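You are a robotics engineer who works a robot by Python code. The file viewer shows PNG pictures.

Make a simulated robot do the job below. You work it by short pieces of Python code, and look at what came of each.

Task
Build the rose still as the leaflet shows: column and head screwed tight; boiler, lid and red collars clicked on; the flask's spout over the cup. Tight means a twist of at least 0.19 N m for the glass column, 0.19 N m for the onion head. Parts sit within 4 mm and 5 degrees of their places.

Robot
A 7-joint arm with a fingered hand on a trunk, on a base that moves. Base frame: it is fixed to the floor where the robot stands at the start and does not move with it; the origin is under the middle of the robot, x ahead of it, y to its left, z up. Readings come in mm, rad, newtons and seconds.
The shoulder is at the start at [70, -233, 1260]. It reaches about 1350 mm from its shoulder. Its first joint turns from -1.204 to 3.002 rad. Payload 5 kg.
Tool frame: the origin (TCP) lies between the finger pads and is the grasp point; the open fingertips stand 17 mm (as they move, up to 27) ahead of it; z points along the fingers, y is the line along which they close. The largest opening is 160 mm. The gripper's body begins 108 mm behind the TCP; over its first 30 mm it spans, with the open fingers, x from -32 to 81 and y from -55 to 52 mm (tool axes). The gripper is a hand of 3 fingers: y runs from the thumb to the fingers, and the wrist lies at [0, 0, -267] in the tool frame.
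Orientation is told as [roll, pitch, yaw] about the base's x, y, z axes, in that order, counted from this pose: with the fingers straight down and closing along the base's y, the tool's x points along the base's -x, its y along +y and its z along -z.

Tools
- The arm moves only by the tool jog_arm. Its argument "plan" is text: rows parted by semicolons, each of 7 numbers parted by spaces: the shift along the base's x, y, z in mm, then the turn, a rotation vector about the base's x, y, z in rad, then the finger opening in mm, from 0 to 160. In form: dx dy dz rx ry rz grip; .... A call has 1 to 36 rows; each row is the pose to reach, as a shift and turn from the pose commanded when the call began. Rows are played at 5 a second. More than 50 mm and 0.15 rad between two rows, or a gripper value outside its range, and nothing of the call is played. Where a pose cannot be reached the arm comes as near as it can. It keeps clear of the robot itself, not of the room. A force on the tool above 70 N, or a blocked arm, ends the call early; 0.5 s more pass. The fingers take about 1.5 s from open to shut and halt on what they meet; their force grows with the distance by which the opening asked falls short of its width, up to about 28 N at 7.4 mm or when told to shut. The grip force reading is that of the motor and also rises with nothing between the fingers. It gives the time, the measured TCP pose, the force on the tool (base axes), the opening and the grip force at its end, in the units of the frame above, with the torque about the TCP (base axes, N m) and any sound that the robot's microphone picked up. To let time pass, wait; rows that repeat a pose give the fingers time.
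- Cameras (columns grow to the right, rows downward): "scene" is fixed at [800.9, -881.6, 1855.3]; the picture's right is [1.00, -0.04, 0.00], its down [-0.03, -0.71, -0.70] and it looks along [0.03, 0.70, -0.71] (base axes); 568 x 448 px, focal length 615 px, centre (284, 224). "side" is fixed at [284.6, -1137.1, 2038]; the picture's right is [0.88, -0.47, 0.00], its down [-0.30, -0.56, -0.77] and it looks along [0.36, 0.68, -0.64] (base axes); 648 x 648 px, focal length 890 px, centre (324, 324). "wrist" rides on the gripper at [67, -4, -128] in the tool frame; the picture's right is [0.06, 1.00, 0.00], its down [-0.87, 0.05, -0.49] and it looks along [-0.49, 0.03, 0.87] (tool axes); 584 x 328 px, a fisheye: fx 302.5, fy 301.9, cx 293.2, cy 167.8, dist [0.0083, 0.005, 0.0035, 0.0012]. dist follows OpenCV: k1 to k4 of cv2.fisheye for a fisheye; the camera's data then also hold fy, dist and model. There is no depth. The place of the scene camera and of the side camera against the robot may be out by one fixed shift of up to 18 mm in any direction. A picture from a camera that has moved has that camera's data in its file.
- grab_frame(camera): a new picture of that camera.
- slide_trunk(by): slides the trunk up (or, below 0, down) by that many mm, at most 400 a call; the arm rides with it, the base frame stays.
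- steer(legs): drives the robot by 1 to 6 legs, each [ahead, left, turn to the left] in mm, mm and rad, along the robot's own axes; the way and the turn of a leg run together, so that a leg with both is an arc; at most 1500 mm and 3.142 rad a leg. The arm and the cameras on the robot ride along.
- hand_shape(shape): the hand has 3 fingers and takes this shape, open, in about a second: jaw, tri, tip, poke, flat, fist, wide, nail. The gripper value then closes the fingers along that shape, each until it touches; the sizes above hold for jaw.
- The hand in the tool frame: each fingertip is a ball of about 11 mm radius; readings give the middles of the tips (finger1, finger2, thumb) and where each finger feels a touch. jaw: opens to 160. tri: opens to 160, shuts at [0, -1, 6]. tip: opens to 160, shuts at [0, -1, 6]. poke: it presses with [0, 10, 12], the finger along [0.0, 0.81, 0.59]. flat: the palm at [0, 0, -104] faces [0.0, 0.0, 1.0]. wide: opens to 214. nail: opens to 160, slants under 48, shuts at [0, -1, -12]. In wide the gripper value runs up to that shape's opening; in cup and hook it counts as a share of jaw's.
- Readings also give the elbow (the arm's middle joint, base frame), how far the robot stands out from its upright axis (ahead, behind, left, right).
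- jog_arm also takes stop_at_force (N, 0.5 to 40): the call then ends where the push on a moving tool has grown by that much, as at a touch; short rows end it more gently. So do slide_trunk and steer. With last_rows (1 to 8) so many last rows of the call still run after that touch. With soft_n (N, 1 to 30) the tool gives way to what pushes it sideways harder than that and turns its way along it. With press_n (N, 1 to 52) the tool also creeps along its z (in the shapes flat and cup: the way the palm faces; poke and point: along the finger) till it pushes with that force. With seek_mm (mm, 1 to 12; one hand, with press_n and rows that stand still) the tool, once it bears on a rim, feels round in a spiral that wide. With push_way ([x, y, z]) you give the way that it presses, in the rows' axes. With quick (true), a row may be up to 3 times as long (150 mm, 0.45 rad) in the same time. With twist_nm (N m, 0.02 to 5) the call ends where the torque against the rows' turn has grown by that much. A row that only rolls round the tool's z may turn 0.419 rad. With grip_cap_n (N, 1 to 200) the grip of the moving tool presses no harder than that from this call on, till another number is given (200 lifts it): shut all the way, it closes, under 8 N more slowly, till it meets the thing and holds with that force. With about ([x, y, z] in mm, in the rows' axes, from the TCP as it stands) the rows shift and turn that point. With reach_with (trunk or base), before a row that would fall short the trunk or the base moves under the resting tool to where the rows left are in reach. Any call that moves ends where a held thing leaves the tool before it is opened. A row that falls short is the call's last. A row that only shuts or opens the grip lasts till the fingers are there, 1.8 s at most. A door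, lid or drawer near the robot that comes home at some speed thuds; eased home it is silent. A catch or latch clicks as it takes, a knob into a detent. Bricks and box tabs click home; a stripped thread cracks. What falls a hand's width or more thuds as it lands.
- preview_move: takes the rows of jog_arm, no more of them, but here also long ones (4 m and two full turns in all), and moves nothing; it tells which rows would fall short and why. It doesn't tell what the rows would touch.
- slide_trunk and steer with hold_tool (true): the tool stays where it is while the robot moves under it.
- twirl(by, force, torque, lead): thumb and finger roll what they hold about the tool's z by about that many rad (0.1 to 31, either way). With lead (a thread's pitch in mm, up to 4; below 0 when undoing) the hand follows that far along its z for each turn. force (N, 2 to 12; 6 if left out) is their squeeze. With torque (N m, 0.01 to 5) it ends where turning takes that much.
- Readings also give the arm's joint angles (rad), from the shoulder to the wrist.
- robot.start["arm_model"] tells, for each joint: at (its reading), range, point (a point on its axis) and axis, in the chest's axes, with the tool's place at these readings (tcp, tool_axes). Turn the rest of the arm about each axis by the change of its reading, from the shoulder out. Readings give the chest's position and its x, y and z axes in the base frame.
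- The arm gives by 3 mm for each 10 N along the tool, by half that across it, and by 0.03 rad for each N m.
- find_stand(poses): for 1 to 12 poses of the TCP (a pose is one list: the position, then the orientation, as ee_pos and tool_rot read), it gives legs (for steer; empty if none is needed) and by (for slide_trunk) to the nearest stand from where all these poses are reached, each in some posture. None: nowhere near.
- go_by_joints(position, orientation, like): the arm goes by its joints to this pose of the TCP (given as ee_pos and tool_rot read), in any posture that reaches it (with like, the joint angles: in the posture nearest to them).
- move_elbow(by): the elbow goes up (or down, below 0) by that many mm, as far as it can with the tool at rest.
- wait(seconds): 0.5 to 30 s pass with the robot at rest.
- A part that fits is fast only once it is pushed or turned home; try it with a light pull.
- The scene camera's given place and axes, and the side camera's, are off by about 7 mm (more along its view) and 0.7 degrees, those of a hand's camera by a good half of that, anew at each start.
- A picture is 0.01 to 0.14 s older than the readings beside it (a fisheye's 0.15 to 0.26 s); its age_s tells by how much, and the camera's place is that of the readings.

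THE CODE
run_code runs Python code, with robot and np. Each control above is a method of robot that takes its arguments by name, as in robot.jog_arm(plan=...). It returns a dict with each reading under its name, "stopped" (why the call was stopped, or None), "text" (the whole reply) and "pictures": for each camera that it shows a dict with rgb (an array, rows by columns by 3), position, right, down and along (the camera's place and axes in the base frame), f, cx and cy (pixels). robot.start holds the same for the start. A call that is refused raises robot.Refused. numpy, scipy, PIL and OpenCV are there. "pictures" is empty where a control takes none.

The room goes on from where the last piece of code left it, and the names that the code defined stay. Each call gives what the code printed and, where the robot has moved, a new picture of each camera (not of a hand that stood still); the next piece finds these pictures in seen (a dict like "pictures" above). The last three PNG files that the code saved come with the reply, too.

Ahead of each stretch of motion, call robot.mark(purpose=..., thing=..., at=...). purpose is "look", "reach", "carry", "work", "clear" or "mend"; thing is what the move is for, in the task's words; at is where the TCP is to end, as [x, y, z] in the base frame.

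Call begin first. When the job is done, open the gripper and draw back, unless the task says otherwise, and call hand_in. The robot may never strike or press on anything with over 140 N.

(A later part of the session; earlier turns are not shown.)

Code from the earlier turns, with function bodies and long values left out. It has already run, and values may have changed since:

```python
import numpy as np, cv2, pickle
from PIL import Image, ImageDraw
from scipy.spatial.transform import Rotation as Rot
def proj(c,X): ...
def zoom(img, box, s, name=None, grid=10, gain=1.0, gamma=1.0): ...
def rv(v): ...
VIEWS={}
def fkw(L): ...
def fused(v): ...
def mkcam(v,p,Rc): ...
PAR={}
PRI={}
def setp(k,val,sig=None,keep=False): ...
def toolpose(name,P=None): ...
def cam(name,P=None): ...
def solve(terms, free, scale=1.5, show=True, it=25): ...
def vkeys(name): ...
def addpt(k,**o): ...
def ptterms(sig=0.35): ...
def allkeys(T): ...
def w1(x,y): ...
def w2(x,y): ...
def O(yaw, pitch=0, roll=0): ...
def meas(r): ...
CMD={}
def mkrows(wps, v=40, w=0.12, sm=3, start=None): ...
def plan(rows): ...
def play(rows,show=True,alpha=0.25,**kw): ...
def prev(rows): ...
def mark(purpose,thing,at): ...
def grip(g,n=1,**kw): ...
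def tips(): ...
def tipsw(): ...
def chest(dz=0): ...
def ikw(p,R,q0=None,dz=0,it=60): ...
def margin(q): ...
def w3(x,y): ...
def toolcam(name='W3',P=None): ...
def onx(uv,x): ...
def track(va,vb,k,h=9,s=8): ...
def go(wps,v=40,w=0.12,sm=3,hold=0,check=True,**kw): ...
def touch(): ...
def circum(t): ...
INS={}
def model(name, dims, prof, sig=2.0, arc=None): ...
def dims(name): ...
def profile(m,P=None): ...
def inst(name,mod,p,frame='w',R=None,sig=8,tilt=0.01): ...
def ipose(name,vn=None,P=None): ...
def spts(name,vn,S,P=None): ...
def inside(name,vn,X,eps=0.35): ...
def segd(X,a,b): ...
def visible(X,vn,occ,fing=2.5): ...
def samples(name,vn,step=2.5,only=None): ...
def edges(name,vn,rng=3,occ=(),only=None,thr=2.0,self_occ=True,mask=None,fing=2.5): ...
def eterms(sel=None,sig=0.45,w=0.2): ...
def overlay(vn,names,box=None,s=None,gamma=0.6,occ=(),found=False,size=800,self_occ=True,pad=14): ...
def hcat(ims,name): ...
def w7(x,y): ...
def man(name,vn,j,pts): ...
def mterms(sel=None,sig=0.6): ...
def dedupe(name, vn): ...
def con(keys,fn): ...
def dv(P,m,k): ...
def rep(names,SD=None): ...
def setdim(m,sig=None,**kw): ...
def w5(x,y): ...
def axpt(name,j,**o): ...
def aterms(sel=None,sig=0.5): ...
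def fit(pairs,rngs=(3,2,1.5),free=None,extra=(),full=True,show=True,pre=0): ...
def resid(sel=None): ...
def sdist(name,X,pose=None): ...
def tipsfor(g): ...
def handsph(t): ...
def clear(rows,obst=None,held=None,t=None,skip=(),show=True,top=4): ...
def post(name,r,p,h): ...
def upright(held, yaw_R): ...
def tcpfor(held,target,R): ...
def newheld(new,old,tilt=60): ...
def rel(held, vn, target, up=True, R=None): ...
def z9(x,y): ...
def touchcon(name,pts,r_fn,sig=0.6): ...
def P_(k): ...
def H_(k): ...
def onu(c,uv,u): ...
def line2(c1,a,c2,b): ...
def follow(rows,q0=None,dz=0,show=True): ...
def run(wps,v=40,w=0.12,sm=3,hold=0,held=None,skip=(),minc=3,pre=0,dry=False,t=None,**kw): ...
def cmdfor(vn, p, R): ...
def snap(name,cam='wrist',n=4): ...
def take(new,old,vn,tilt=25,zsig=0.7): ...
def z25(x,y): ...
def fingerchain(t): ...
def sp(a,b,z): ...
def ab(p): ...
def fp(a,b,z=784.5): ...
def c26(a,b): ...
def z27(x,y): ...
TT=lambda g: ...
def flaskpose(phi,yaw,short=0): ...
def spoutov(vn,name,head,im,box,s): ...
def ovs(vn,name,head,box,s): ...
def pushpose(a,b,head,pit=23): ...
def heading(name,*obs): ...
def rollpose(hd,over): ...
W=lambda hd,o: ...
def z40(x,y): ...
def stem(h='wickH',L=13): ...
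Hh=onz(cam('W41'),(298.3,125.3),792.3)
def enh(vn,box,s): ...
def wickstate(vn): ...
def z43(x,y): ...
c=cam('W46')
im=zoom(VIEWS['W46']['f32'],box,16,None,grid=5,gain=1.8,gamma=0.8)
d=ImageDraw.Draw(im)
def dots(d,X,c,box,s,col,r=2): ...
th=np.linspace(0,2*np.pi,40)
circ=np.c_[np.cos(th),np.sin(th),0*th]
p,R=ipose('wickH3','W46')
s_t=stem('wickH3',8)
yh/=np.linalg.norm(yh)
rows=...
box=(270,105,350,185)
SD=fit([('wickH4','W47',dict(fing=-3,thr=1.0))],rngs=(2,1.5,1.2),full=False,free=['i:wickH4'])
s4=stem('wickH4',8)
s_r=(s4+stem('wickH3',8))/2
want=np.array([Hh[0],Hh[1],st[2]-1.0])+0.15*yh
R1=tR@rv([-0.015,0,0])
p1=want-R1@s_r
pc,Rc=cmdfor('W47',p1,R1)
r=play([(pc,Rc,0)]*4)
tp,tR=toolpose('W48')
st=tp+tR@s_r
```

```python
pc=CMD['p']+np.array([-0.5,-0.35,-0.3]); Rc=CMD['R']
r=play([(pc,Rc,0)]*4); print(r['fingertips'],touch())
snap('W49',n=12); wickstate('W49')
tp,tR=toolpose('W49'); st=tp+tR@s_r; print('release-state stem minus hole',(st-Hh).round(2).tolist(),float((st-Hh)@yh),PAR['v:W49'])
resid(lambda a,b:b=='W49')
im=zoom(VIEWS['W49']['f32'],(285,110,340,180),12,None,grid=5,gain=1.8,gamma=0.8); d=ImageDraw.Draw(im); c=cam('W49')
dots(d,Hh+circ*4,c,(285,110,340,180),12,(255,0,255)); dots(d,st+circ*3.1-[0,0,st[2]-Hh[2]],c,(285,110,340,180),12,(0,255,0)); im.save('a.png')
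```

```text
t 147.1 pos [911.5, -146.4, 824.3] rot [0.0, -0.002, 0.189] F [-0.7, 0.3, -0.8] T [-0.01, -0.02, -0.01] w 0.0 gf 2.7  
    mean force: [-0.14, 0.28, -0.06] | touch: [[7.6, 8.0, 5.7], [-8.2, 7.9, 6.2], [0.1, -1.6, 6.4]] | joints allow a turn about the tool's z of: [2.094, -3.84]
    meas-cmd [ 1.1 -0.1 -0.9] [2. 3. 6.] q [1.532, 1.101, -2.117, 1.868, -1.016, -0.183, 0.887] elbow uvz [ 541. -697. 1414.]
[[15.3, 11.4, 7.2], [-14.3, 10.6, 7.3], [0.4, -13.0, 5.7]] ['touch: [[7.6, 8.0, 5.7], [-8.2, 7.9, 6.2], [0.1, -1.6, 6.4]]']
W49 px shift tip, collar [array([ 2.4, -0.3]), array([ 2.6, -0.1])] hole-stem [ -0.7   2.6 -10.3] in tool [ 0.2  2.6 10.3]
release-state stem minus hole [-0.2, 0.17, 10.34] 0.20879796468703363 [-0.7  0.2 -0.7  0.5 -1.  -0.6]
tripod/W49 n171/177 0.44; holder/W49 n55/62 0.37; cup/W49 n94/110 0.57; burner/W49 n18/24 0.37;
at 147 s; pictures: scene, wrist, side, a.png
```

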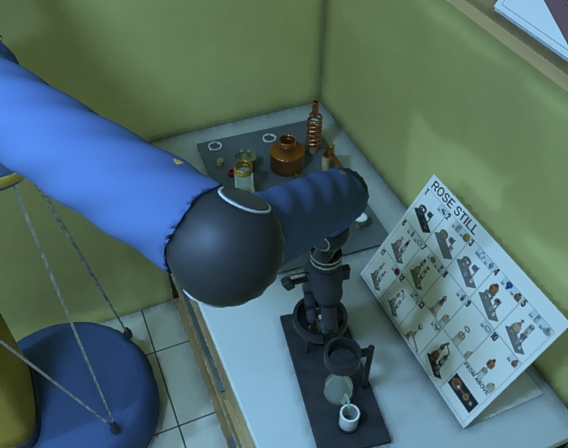

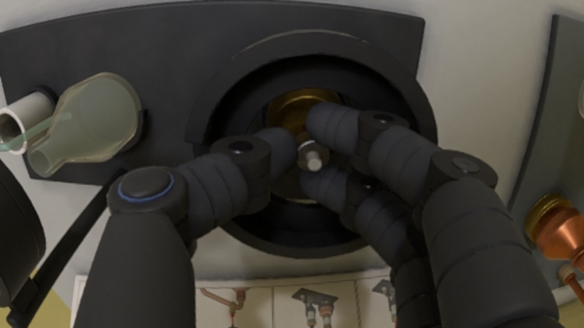

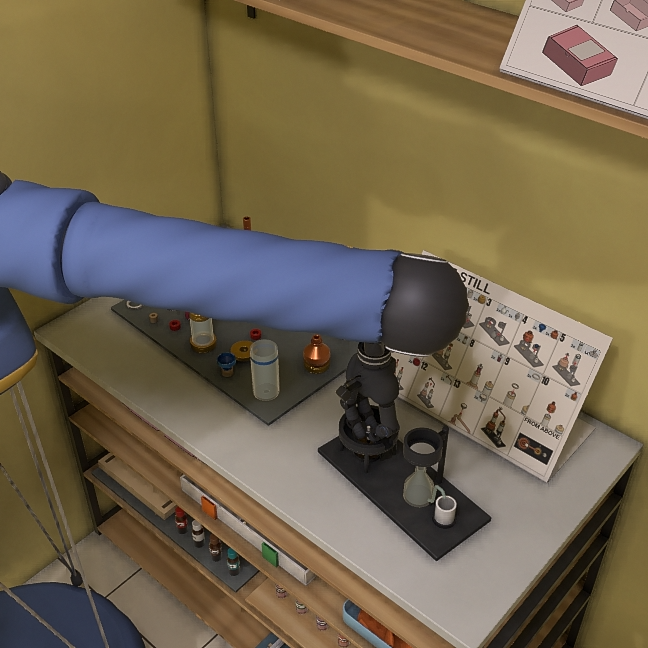

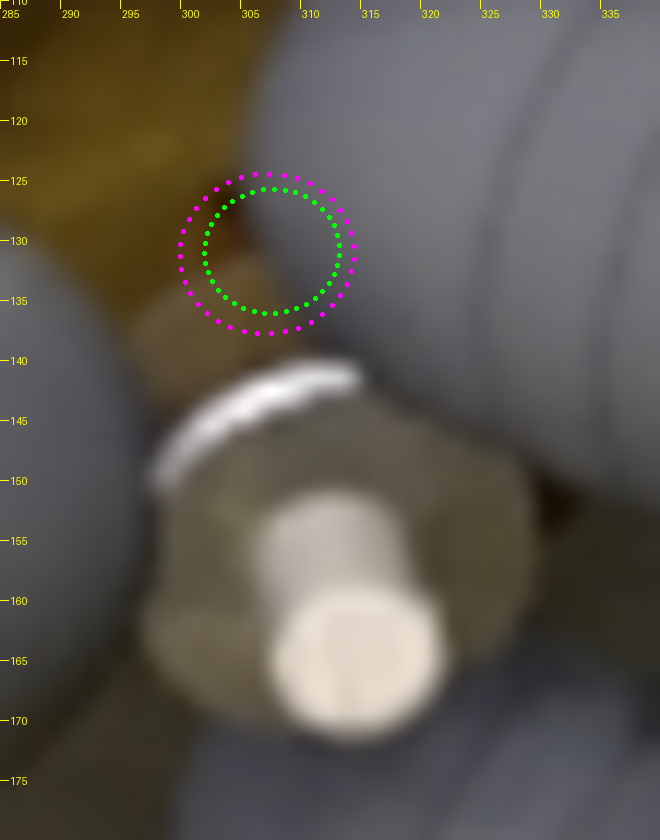

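```python
mark('carry','wick',CMD['p'])
r=play([(CMD['p'],CMD['R'],3.8)]*3); print(r['fingertips'],touch())
snap('W50',n=12)
hcat([zoom(VIEWS[v]['f32'],box,8,gain=1.8,gamma=0.8) for v in ('W49','W50')],'a.png')
```

```text
t 147.9 pos [911.5, -146.4, 824.4] rot [0.0, -0.002, 0.189] F [-0.9, 0.0, 0.0] T [0.0, 0.03, 0.04] w 2.9 gf 0.1  
    mean force: [-0.13, 0.03, -0.09] | touch: [[6.5, 8.6, 5.8], [-7.7, 9.6, 6.1], [-2.6, -20.6, 5.2]] | joints allow a turn about the tool's z of: [2.094, -3.84]
    meas-cmd [ 1.1 -0.1 -0.8] [2. 3. 6.] q [1.532, 1.101, -2.117, 1.868, -1.016, -0.183, 0.887] elbow uvz [ 541. -697. 1414.]
[[15.3, 11.4, 7.2], [-15.5, 12.1, 5.3], [1.1, -14.0, 4.8]] ['touch: [[6.5, 8.6, 5.8], [-7.7, 9.6, 6.1], [-2.6, -20.6, 5.2]]']
at 148 s; pictures: scene, wrist, side, a.png
```

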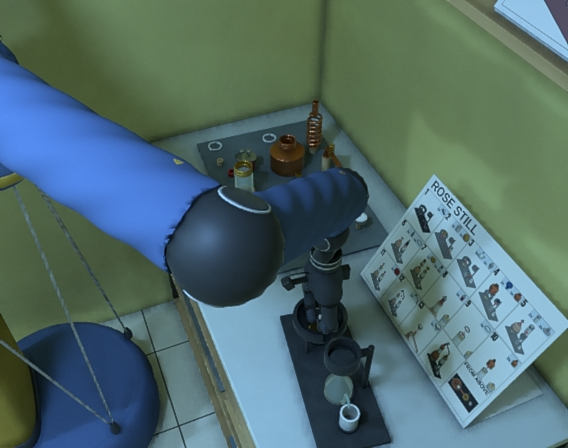

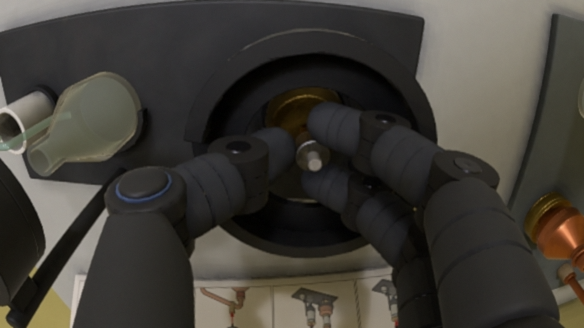

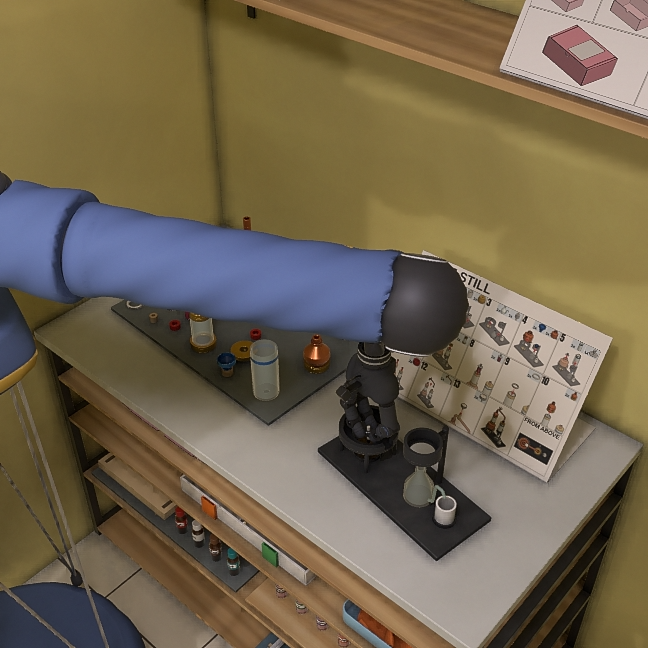

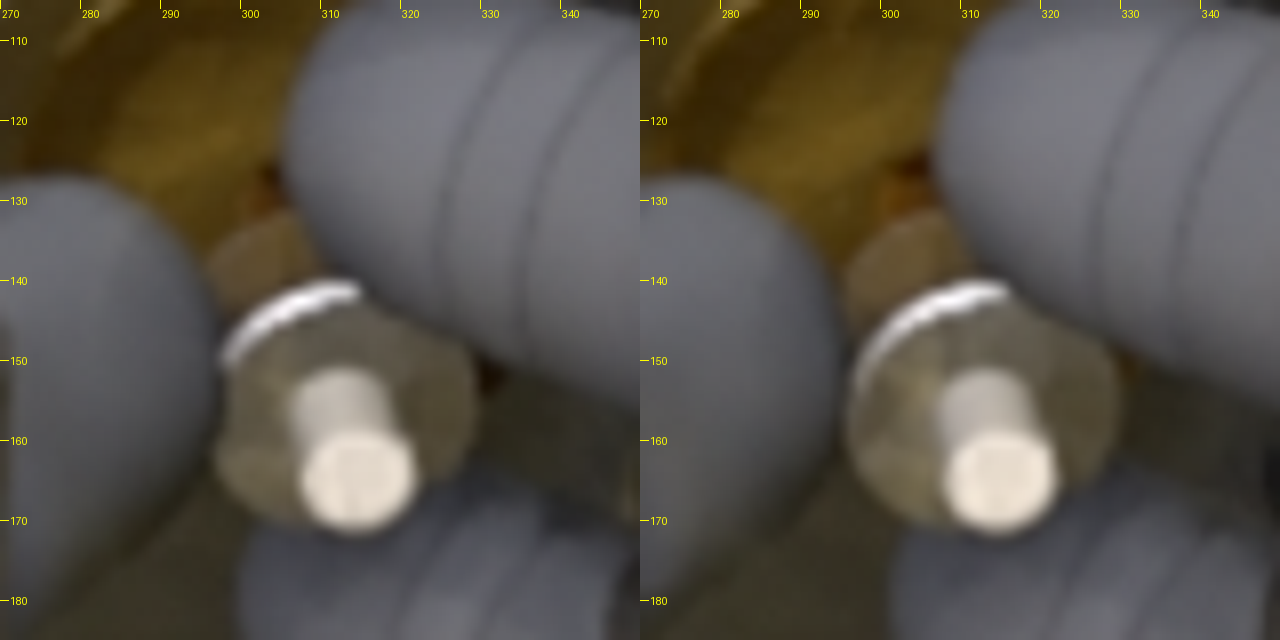

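```python
r=play([(CMD['p'],CMD['R'],6.9)]*3); print(r['fingertips'],touch())
snap('W51',n=12)
hcat([zoom(VIEWS[v]['f32'],box,8,gain=1.8,gamma=0.8) for v in ('W50','W51')],'a.png')
```

```text
t 149.0 pos [911.4, -146.2, 824.7] rot [0.0, -0.002, 0.189] F [-0.9, -0.2, 0.8] T [-0.01, 0.02, 0.0] w 9.7 gf 2.6  
    mean force: [-0.43, 0.95, 0.52] | touch: [[7.3, 11.0, 6.0], [-12.1, 18.4, 5.7], [-2.4, -27.9, 5.1]] | joints allow a turn about the tool's z of: [2.094, -3.84]
    meas-cmd [ 1.   0.1 -0.5] [2. 3. 6.] q [1.534, 1.101, -2.117, 1.868, -1.016, -0.183, 0.887] elbow uvz [ 541. -697. 1414.]
[[15.0, 15.0, 5.6], [-15.4, 14.1, 6.2], [0.1, -15.7, 4.4]] ['touch: [[7.3, 11.0, 6.0], [-12.1, 18.4, 5.7], [-2.4, -27.9, 5.1]]']
at 149 s; pictures: scene, wrist, side, a.png
```

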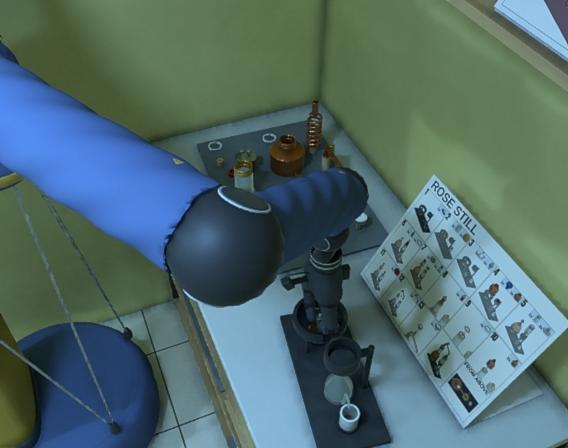

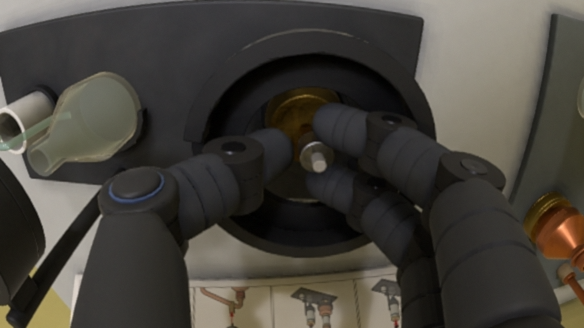

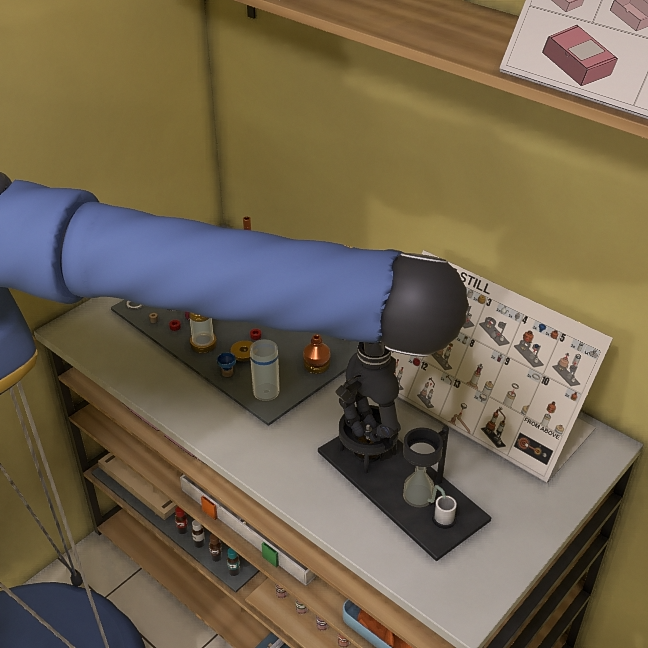

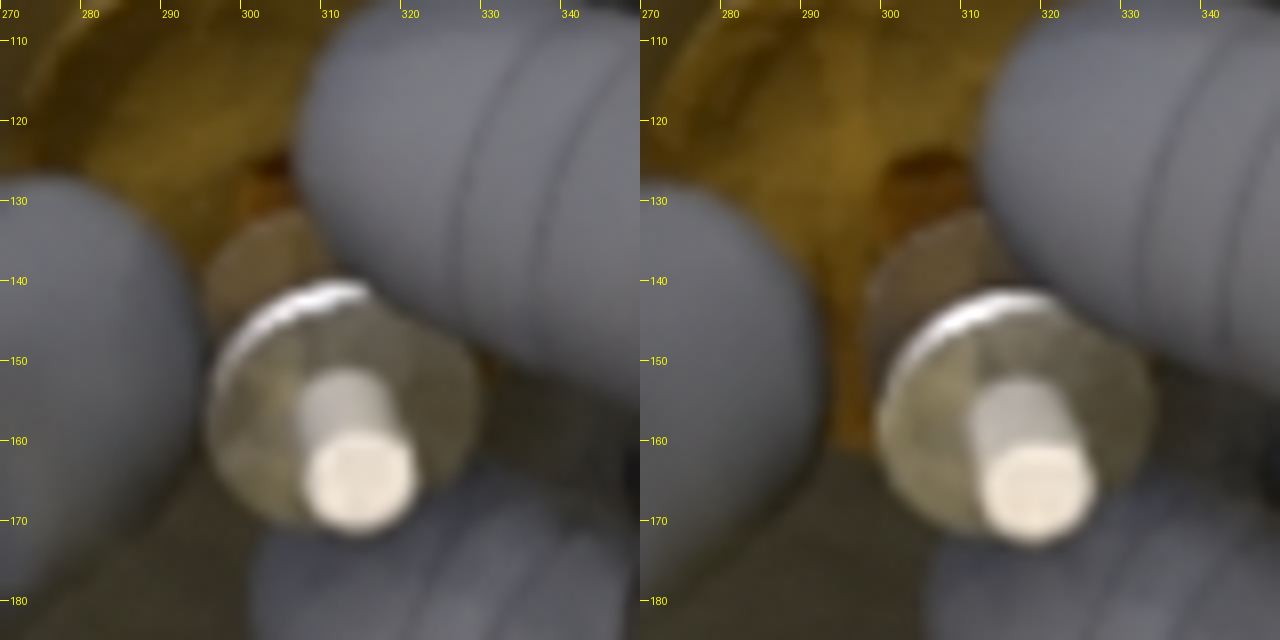

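```python
r=play([(CMD['p'],CMD['R'],5.0)]*4); print(r['fingertips'],touch())
snap('W52',n=12)
def wshift(a,b):
    A=VIEWS[a]['f32'].mean(2); Bm=VIEWS[b]['f32'].mean(2); out=[]
    for (x0,y0,x1,y1) in ((305,150,324,174),(297,139,313,152)):
        t=A[y0:y1,x0:x1].astype(np.float32); w=Bm[y0-6:y1+6,x0-6:x1+6].astype(np.float32); m=cv2.resize(cv2.matchTemplate(w,t,cv2.TM_CCOEFF_NORMED),None,fx=20,fy=20,interpolation=cv2.INTER_CUBIC); l=cv2.minMaxLoc(m)[3]; out.append(((np.array(l)+.5)/20-6.5).round(2).tolist())
    return out
for v in ('W50','W51','W52'): print(v,wshift('W49',v))
hcat([zoom(VIEWS[v]['f32'],box,8,gain=1.8,gamma=0.8) for v in ('W51','W52')],'a.png')
```

```text
t 150.2 pos [911.5, -146.4, 824.4] rot [0.0, -0.002, 0.189] F [-0.1, 0.4, 0.3] T [0.01, 0.03, 0.01] w 6.2 gf 2.4  
    mean force: [-0.27, 0.15, -0.07] | touch: [[6.9, 9.3, 5.1], [-6.8, 8.2, 5.2], [0.1, -1.7, 4.2]] | joints allow a turn about the tool's z of: [2.094, -3.84]
    meas-cmd [ 1.1 -0.1 -0.8] [2. 3. 6.] q [1.532, 1.101, -2.117, 1.868, -1.016, -0.183, 0.887] elbow uvz [ 541. -697. 1414.]
[[14.2, 12.0, 5.8], [-14.6, 13.7, 6.0], [0.2, -13.4, 4.3]] ['touch: [[6.9, 9.3, 5.1], [-6.8, 8.2, 5.2], [0.1, -1.7, 4.2]]']
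W50 [[0.38, 0.17], [0.47, -0.03]]
W51 [[4.62, 1.38], [4.38, 1.33]]
W52 [[0.22, 1.28], [-0.47, 1.33]]
at 150 s; pictures: scene, wrist, side, a.png
```

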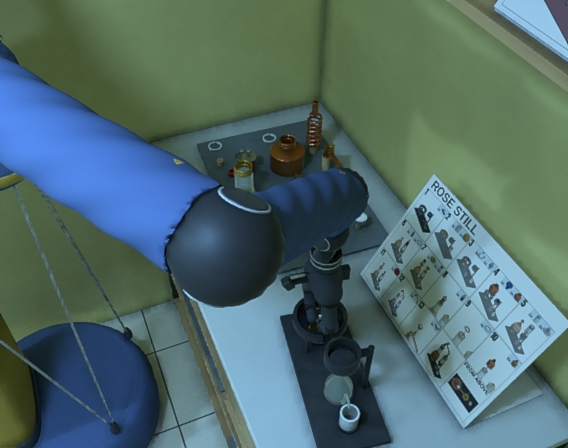

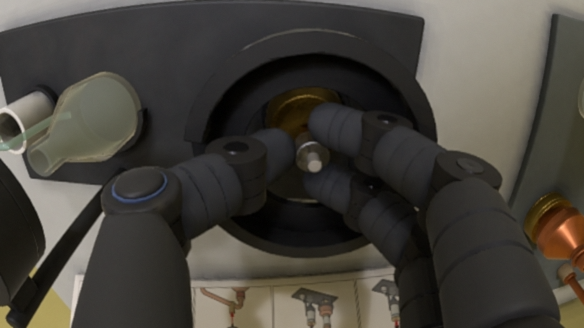

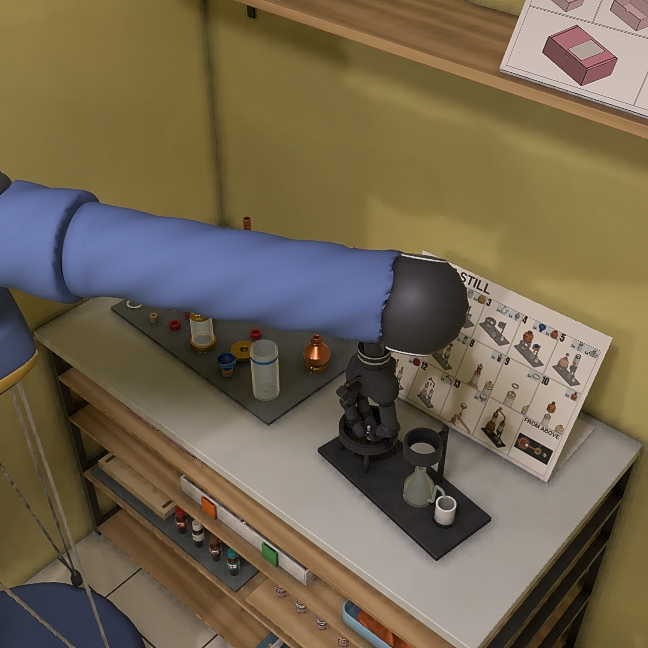

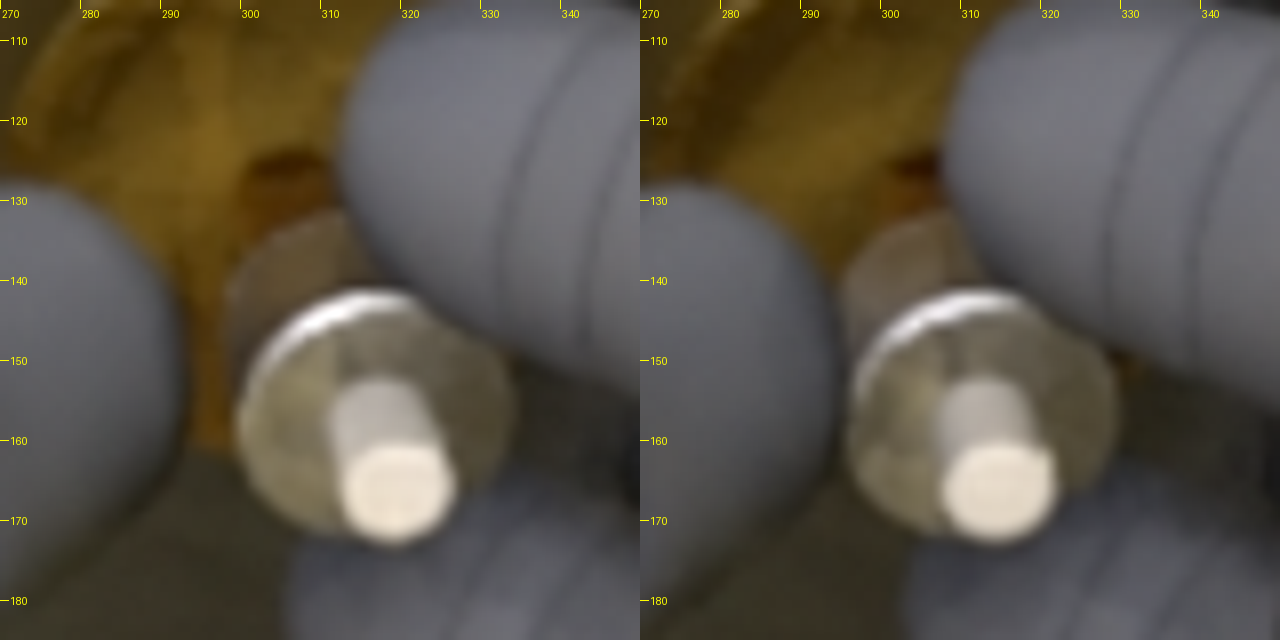

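```python
r=play([(CMD['p'],CMD['R'],7.0)]*5); print(r['fingertips'],touch())
snap('W53',n=12)
print(wshift('W49','W53'))
hcat([zoom(VIEWS[v]['f32'],box,8,gain=1.8,gamma=0.8) for v in ('W52','W53')],'a.png')
```

```text
t 151.6 pos [911.4, -146.1, 824.8] rot [0.0, -0.002, 0.189] F [-0.5, 1.4, 0.5] T [-0.03, -0.02, -0.02] w 6.2 gf 0.0  
    mean force: [-0.16, 0.65, 0.67] | touch: [[16.4, 21.1, 6.3], [-15.9, 21.7, 6.2], [-2.0, -26.4, 5.9]] | joints allow a turn about the tool's z of: [2.094, -3.84]
    meas-cmd [ 1.   0.2 -0.4] [2. 3. 6.] q [1.534, 1.101, -2.117, 1.868, -1.016, -0.183, 0.887] elbow uvz [ 541. -697. 1414.]
[[15.2, 14.6, 7.1], [-15.3, 14.2, 6.1], [-0.2, -15.0, 5.0]] ['touch: [[16.4, 21.1, 6.3], [-15.9, 21.7, 6.2], [-2.0, -26.4, 5.9]]']
[[-2.38, -1.33], [-0.58, -1.33]]
at 152 s; pictures: scene, wrist, side, a.png
```

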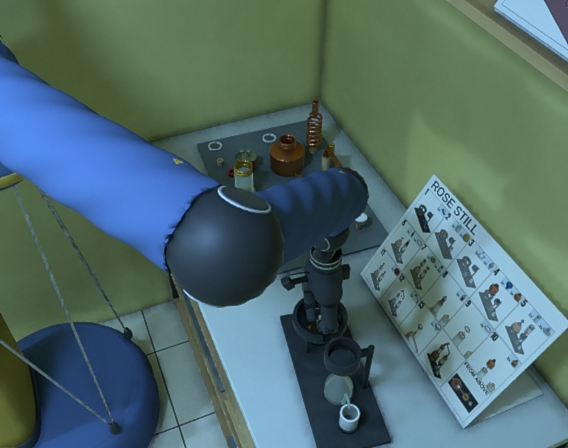

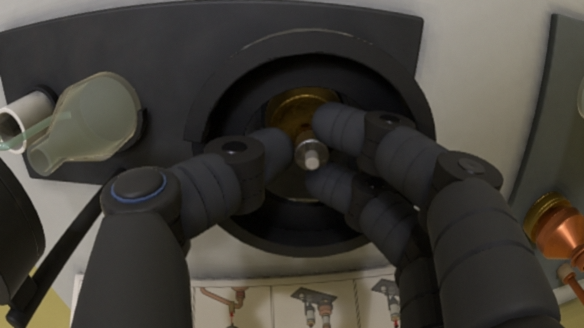

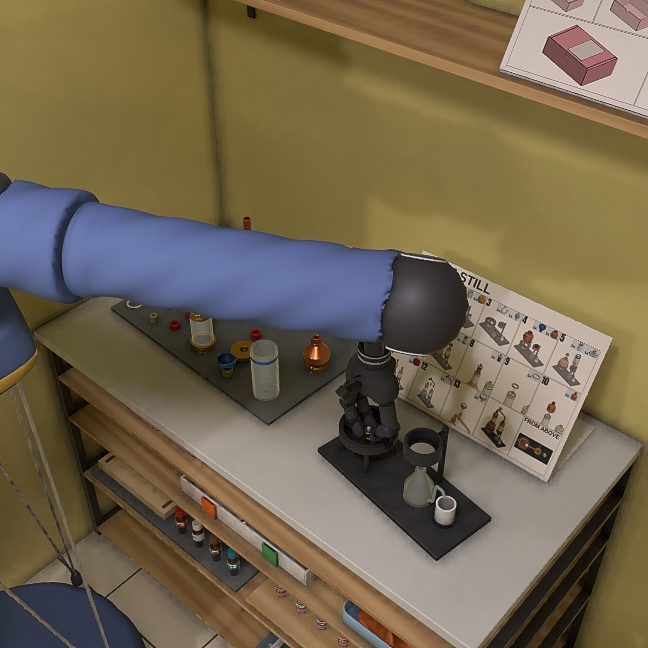

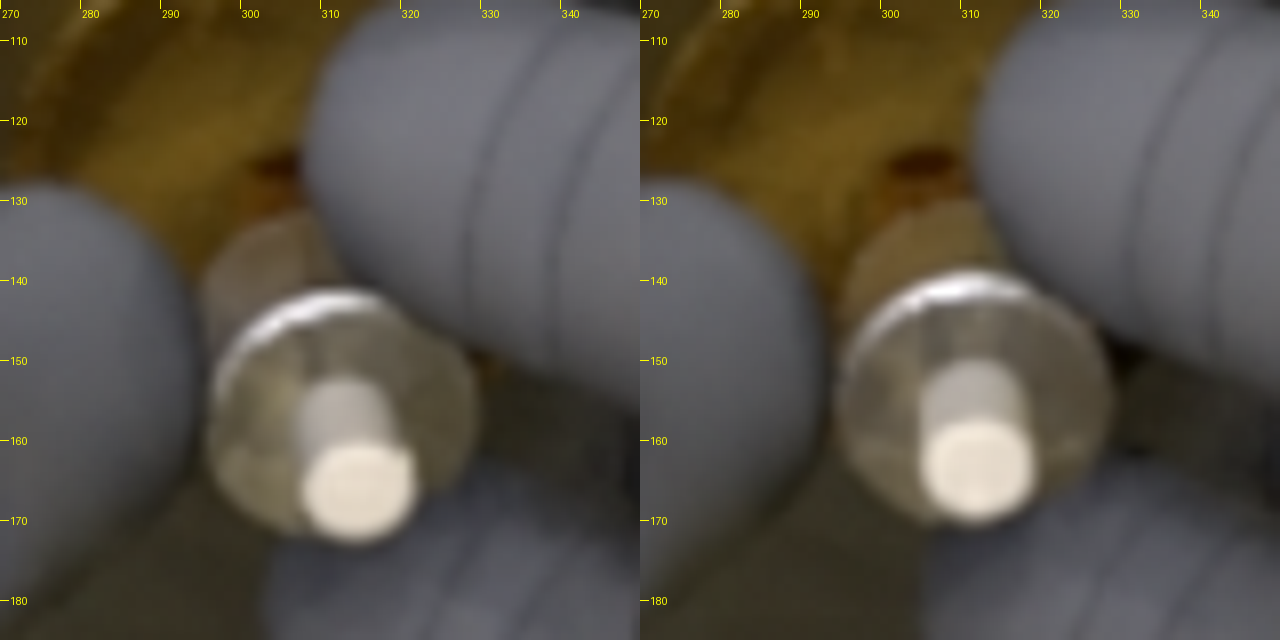

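```python
snap('W54',n=16); print(wshift('W53','W54'))
newheld('wickH5','wickH4'); PAR['i:wickH5'][2]+=1.5; PRI['i:wickH5'][0][2]+=1.5; PRI['i:wickH5'][1][:3]=3; PRI['i:wickH5'][1][3:]=150; PAR['i:wickH5'][3]+=0
wickstate('W54')
man('wickH5','W54',6,[(305.0,163.5),(312,157.3),(319.4,163.5),(312,170.2)])
man('wickH5','W54',4,[(294.6,155),(311,138.7),(329.4,155),(299,165.5)])
SD=fit([('wickH5','W54',dict(fing=-3,thr=1.0))],rngs=(1.5,1.2),pre=2,full=False,free=['i:wickH5']); rep(['wickH5'],SD)
p,R=ipose('wickH5','W54'); print('collar bottom',p.round(1),'axis',R[:,2].round(3).tolist(),'vs hole',(p-Hh).round(1))
for L in (8,12,16,18): print(L,(p-R[:,2]*L-Hh).round(1))
im=zoom(VIEWS['W54']['f32'],(285,110,340,180),12,None,grid=5,gain=1.8,gamma=0.8); d=ImageDraw.Draw(im); c=cam('W54')
for r_,z_ in profile('wick'):
    if r_>0: dots(d,p+(circ*r_+[0,0,z_])@R.T,c,(285,110,340,180),12,(0,255,0),1)
dots(d,Hh+circ*4,c,(285,110,340,180),12,(255,0,255),1); im.save('a.png')
snap('S14','side',16); snap('C14','scene',16)
hcat([zoom(VIEWS['S14']['f32'],(335,405,405,480),10,gain=1.8,gamma=0.7),zoom(VIEWS['C14']['f32'],(285,290,355,365),10,gain=1.8,gamma=0.7)],'b.png')
print([k for k in VIEWS])
```

```text
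[[0.12, 0.08], [-0.38, 0.17]]
W54 px shift tip, collar [array([ 0.2, -1.4]), array([ 2.3, -1.4])] hole-stem [ -0.9   1.8 -10.9] in tool [ 0.5  1.9 10.9]
rms 0.7 n 79 it 3
wickH5 [ 0.6  5.4 13.4 86.5 20.7] [ 0.5  0.2  0.9 13.  15.7] {'rs': 3.1, 'L': 8.0, 'r': 8.0, 'hc': 11.3, 'rt': 3.0, 'ht': 7.7}
collar bottom [ 909.8 -140.2  811.2] axis [0.001, -0.028, 1.0] vs hole [-0.4  1.8 18.9]
8 [-0.5  2.  10.9]
12 [-0.5  2.1  6.9]
16 [-0.5  2.2  2.9]
18 [-0.5  2.3  0.9]
['W0', 'S0', 'C0', 'W1', 'W2', 'S1', 'C1', 'W3', 'W4', 'W5', 'W6', 'W7', 'W8', 'C2', 'S2', 'W9', 'W10', 'W11', 'W12', 'W13', 'C3', 'S3', 'W14', 'W15', 'W16', 'W17', 'S4', 'C4', 'W18', 'W19', 'W20', 'W21', 'W22', 'W23', 'W24', 'W25', 'S5', 'C5', 'W26', 'W27', 'S6', 'C6', 'W28', 'S7', 'C7', 'W29', 'W30', 'W31', 'W32', 'W33', 'W34', 'S8', 'C8', 'W35', 'S9', 'C9', 'W36', 'S10', 'C10', 'S11', 'C11', 'S12', 'C12', 'W37', 'S13', 'C13', 'W38', 'W39', 'W40', 'W41', 'W42', 'W43', 'W44', 'W45', 'W46', 'W47', 'W48', 'W49', 'W50', 'W51', 'W52', 'W53', 'W54', 'S14', 'C14']
at 152 s; pictures: a.png, b.png
```

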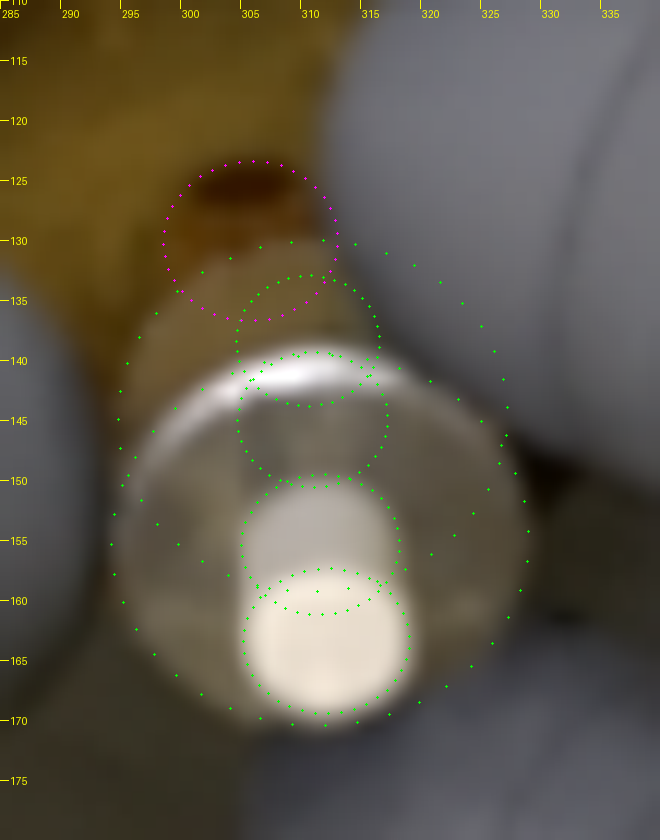

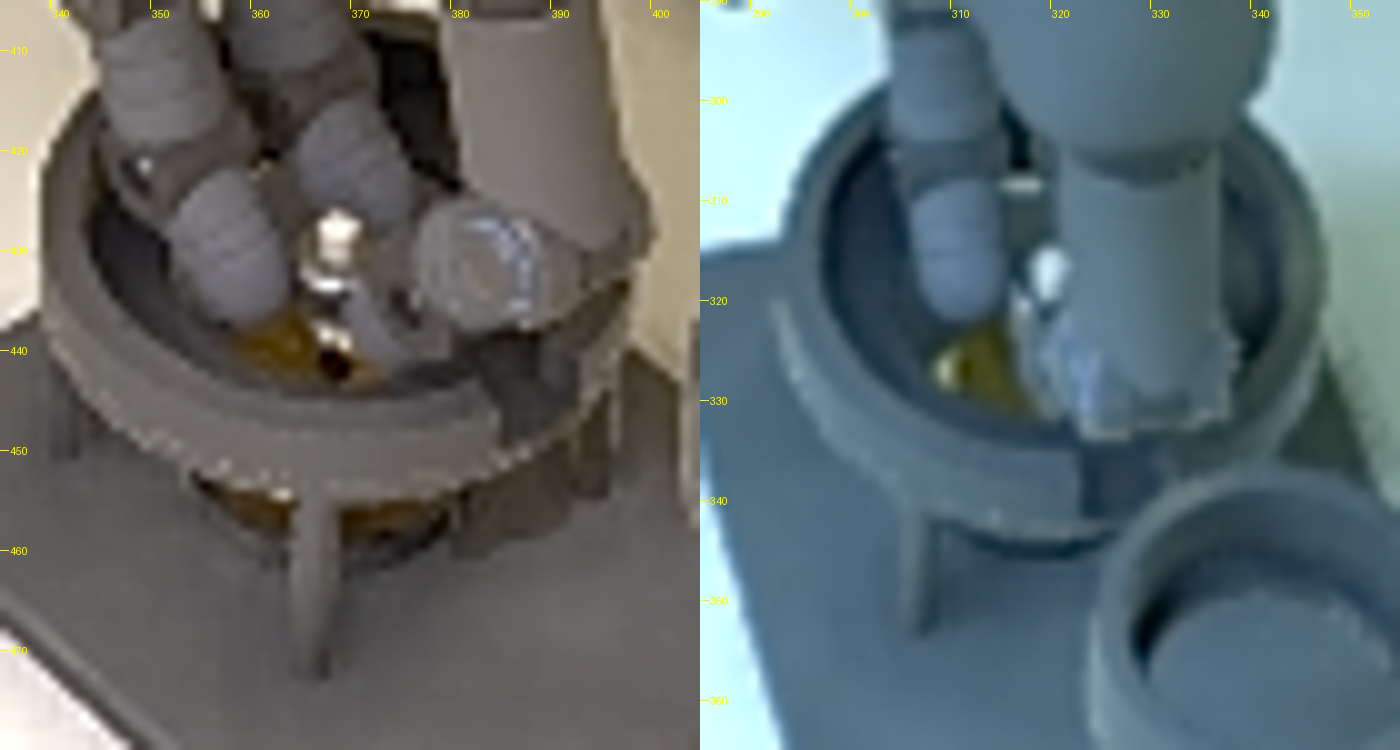

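```python
p,R=ipose('wickH5','W54')
ims=[]
for vn,bx in (('S14',(355,420,383,450)),):
    im=zoom(VIEWS[vn]['f32'],bx,24,None,grid=5,gain=1.3,gamma=0.8); ims.append(im.copy()); d=ImageDraw.Draw(im); c=cam(vn)
    for r_,z_,col in ((3,19,(0,255,0)),(8,11.3,(0,255,0)),(8,0,(0,255,0)),(3,-8,(255,0,0)),(3,-18.5,(0,160,255))): dots(d,p+(circ*r_+[0,0,z_])@R.T,c,bx,24,col,1.5)
    dots(d,Hh+circ*4,c,bx,24,(255,0,255),1.5); ims.append(im)
hcat(ims,'a.png')
ims=[]
for vn in ('S12','S13','C12','C13'):
    v=VIEWS[vn]; u=proj(cam(vn),v['ee']+v['R']@[0,3,15])[0]; x,y=u.astype(int); print(vn,v['ee'],u)
    ims.append(zoom(v['f32'],(x-18,y-18,x+18,y+18),11,None,grid=10,gain=1.3,gamma=0.8))
hcat(ims,'b.png')
for vn in ('W37','W38','W39','W40','W41','W42','W43'): print(vn,VIEWS[vn]['ee'])
```

```text
S12 [ 904.9 -275.6  789.8] [405.1 493.8]
S13 [656.7 430.7 846.8] [141.7 298.8]
C12 [ 904.9 -275.6  789.8] [325.3 386.7]
C13 [656.7 430.7 846.8] [210.9 144.5]
W37 [656.7 430.7 846.8]
W38 [683.2 435.3 815.5]
W39 [682.8 436.  790.7]
W40 [683.3 437.1 797.9]
W41 [ 909.  -143.3  831.5]
W42 [ 910.7 -146.3  823.1]
W43 [ 909.4 -144.7  823.9]
at 152 s; pictures: a.png, b.png
```

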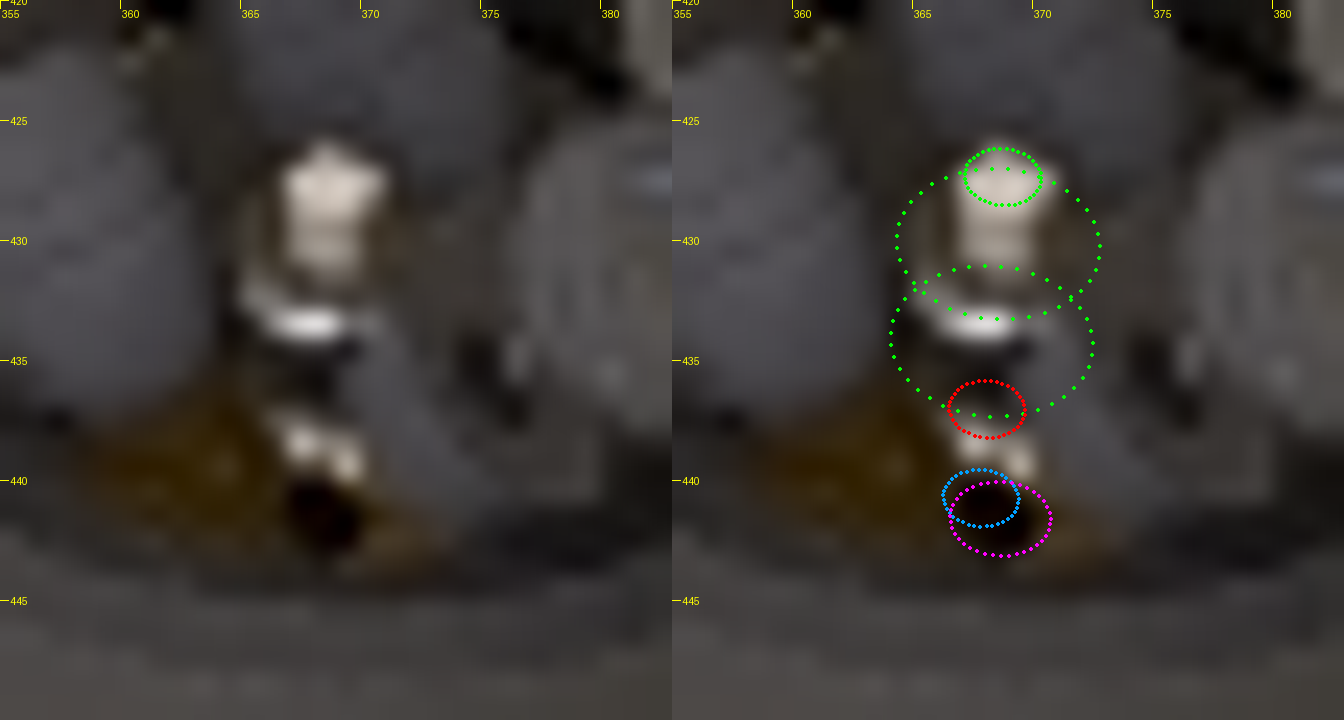

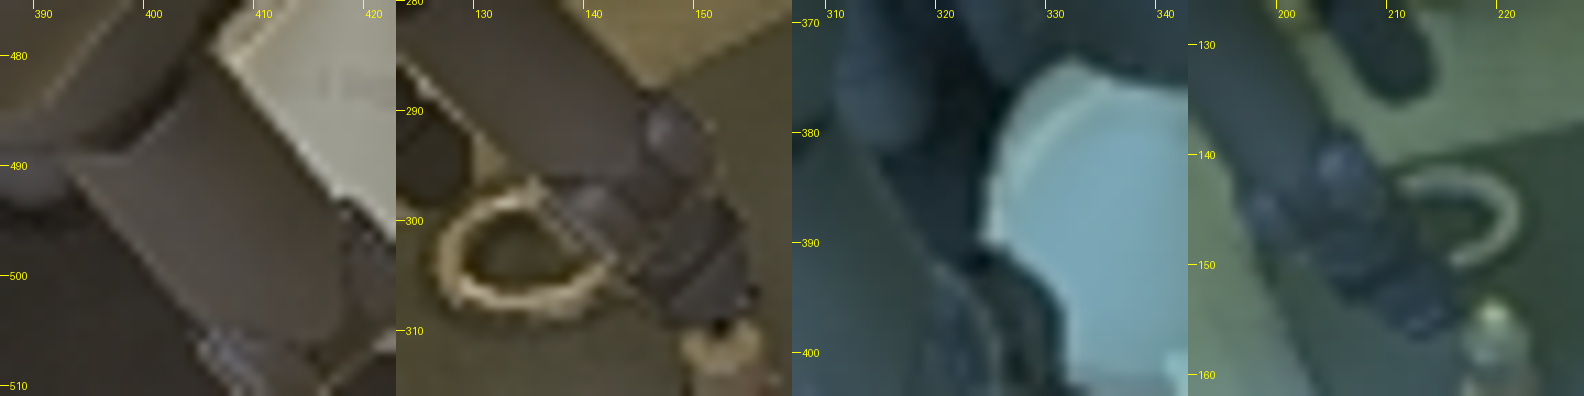

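```python
bx=(358,430,380,450)
ims=[zoom(VIEWS[v]['f32'],bx,18,None,grid=5,gain=1.3,gamma=0.8) for v in ('S11','S12','S13','S14')]
hcat(ims,'a.png')
np.set_printoptions(linewidth=200)
for v in ('S13','S14'): print(v); print(VIEWS[v]['f32'][435:445,364:373].mean(2).round().astype(int))
ims=[]
for v in ('W37','W38','W39','W40'):
    u=proj(cam(v),np.array([683,438,780.]))[0]; x,y=u.astype(int); ims.append(zoom(VIEWS[v]['f32'],(x-35,y-40,x+35,y+30),6,None,gain=1.3,gamma=0.8))
hcat(ims,'b.png'); print([k for k in INS if 'wick' in k], PAR.get('i:wick0'))
```

```text
S13
[[ 37  36  36  36  34  33  34  37  38]
 [ 36  36  36  33  34  37  37  36  36]
 [ 33  36  37  37  32  35  36  36  36]
 [ 35  35  37  36  36  39  33  37  38]
 [ 38  37  40  55  83 128  43  34  36]
 [ 35  38  40   9  12  32  46  37  36]
 [ 35  38  29   3   3   3  17  38  36]
 [ 43  41  46  17   3   5  40  39  38]
 [ 24  26  28  33  22  37  35  32  27]
 [ 27  26  26  27  27  27  26  26  26]]
S14
[[ 14  19  15   9   9  31  44  42  34]
 [ 13  20  16  14   9  31  41  42  37]
 [ 10  15  44  55  32  28  39  41  45]
 [ 15  10  27 118  82  76  39  41  41]
 [ 24  11  15  36  40 108  39  40  38]
 [ 15  13  16   2   2  18  32  34  37]
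 [ 14  16  11   2   2   1  13  23  28]
 [ 21  15  18   8   2   2  26  29  25]
 [ 21  19  17  16  11  23  22  19  17]
 [ 20  19  17  18  17  17  16  14  15]]
['o_wick', 'wick0', 'wickH', 'wickH2', 'wickH3', 'wickH4', 'wickH5'] [683.1 438.1 761.3   0.   -0. ]
at 152 s; pictures: a.png, b.png
```

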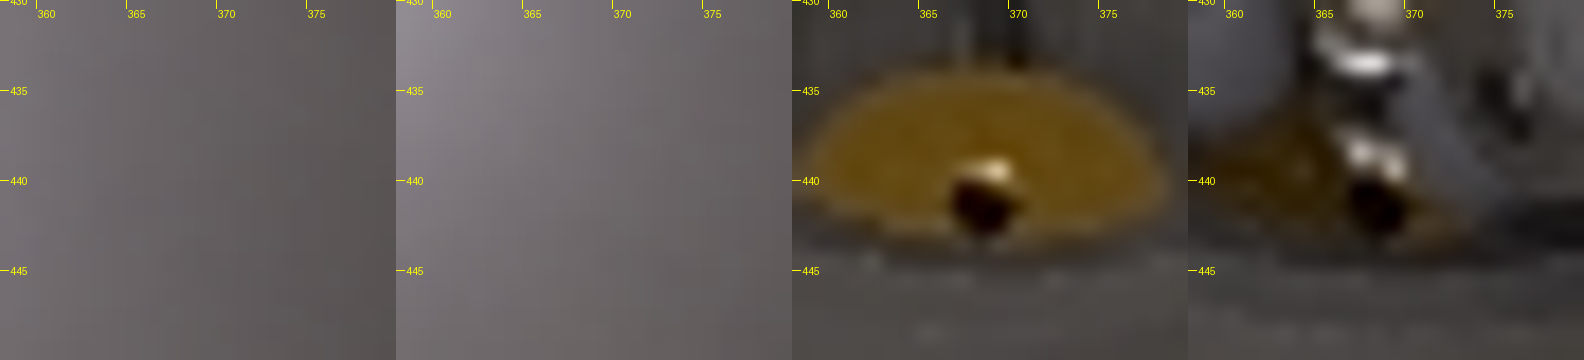

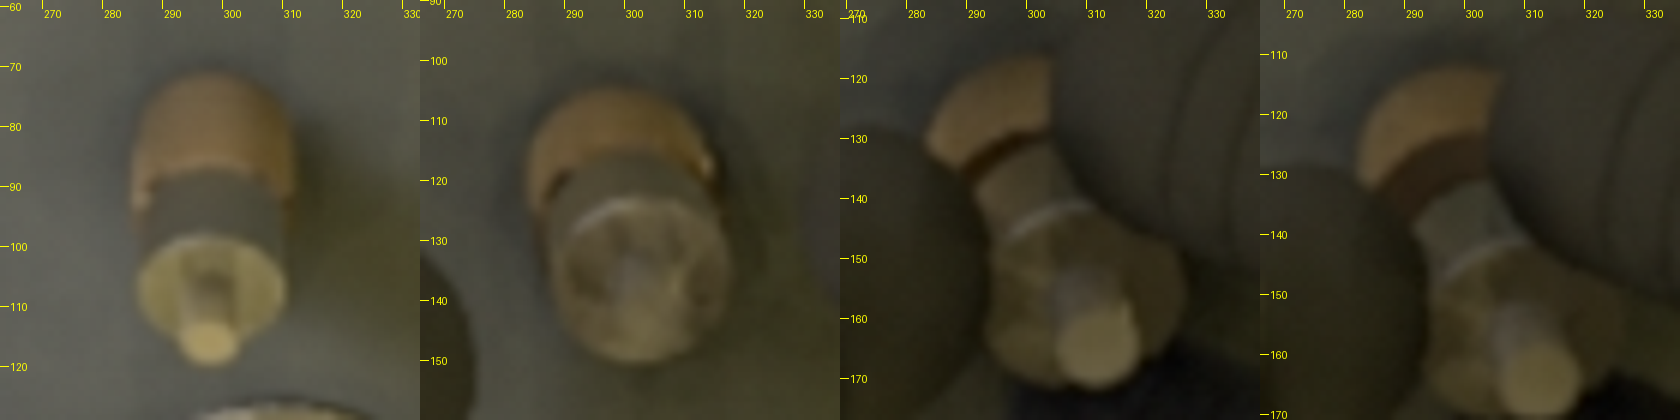

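```python
setdim('wick',L=10)
tp,tR=toolpose('W54'); g_t=np.array([0.5,5.0,6.0]); gw=tp+tR@g_t
R1=tR@rv([0.07,0,0]); p1=gw-1.5*yh+np.array([0.15,0,0.0])-R1@g_t
print('tip would be',(p1+R1@stem('wickH5',10)-Hh).round(2).tolist())
pc,Rc=cmdfor('W54',p1,R1); pc=pc+0.0
mark('carry','wick',p1)
Rm=Rot.from_matrix([CMD['R'],Rc]).mean().as_matrix()
r=play([(CMD['p']*0.4+pc*0.6,Rm,7.0)]+[(pc,Rc,7.0)]*4); print(r['fingertips'],touch())
snap('W55',n=16); print(wshift('W54','W55')); wickstate('W55')
tp,tR=toolpose('W55'); print('tip if unchanged',(tp+tR@stem('wickH5',10)-Hh).round(2).tolist())
hcat([zoom(VIEWS[v]['f32'],box,8,gain=1.8,gamma=0.8) for v in ('W54','W55')],'a.png')
```

```text
tip would be [0.2, -0.61, 8.94]
t 153.0 pos [910.7, -146.1, 826.6] rot [-0.069, -0.003, 0.191] F [-1.3, 2.4, 3.3] T [0.0, 0.01, 0.05] w 6.0 gf 0.1  
    mean force: [-0.89, 2.34, 3.42] | touch: [[17.5, 26.4, 4.8], [-18.6, 27.9, 3.8], [1.0, -25.6, 7.6]] | joints allow a turn about the tool's z of: [2.094, -4.014]
    meas-cmd [-0.   1.3  1.1] [3. 2. 8.] q [1.538, 1.066, -2.124, 1.873, -1.07, -0.229, 0.937] elbow uvz [ 556. -691. 1418.]
[[15.5, 13.6, 5.9], [-15.0, 14.4, 7.2], [-0.2, -15.0, 5.0]] ['touch: [[17.5, 26.4, 4.8], [-18.6, 27.9, 3.8], [1.0, -25.6, 7.6]]']
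[[-1.88, 0.33], [-1.62, 0.03]]
W55 px shift tip, collar [array([-1.8, -1.3]), array([ 0.4, -1.4])] hole-stem [ -0.8   4.1 -11.6] in tool [ 0.1  4.9 11.3]
tip if unchanged [-0.46, -0.37, 9.4]
at 153 s; pictures: scene, wrist, side, a.png
```

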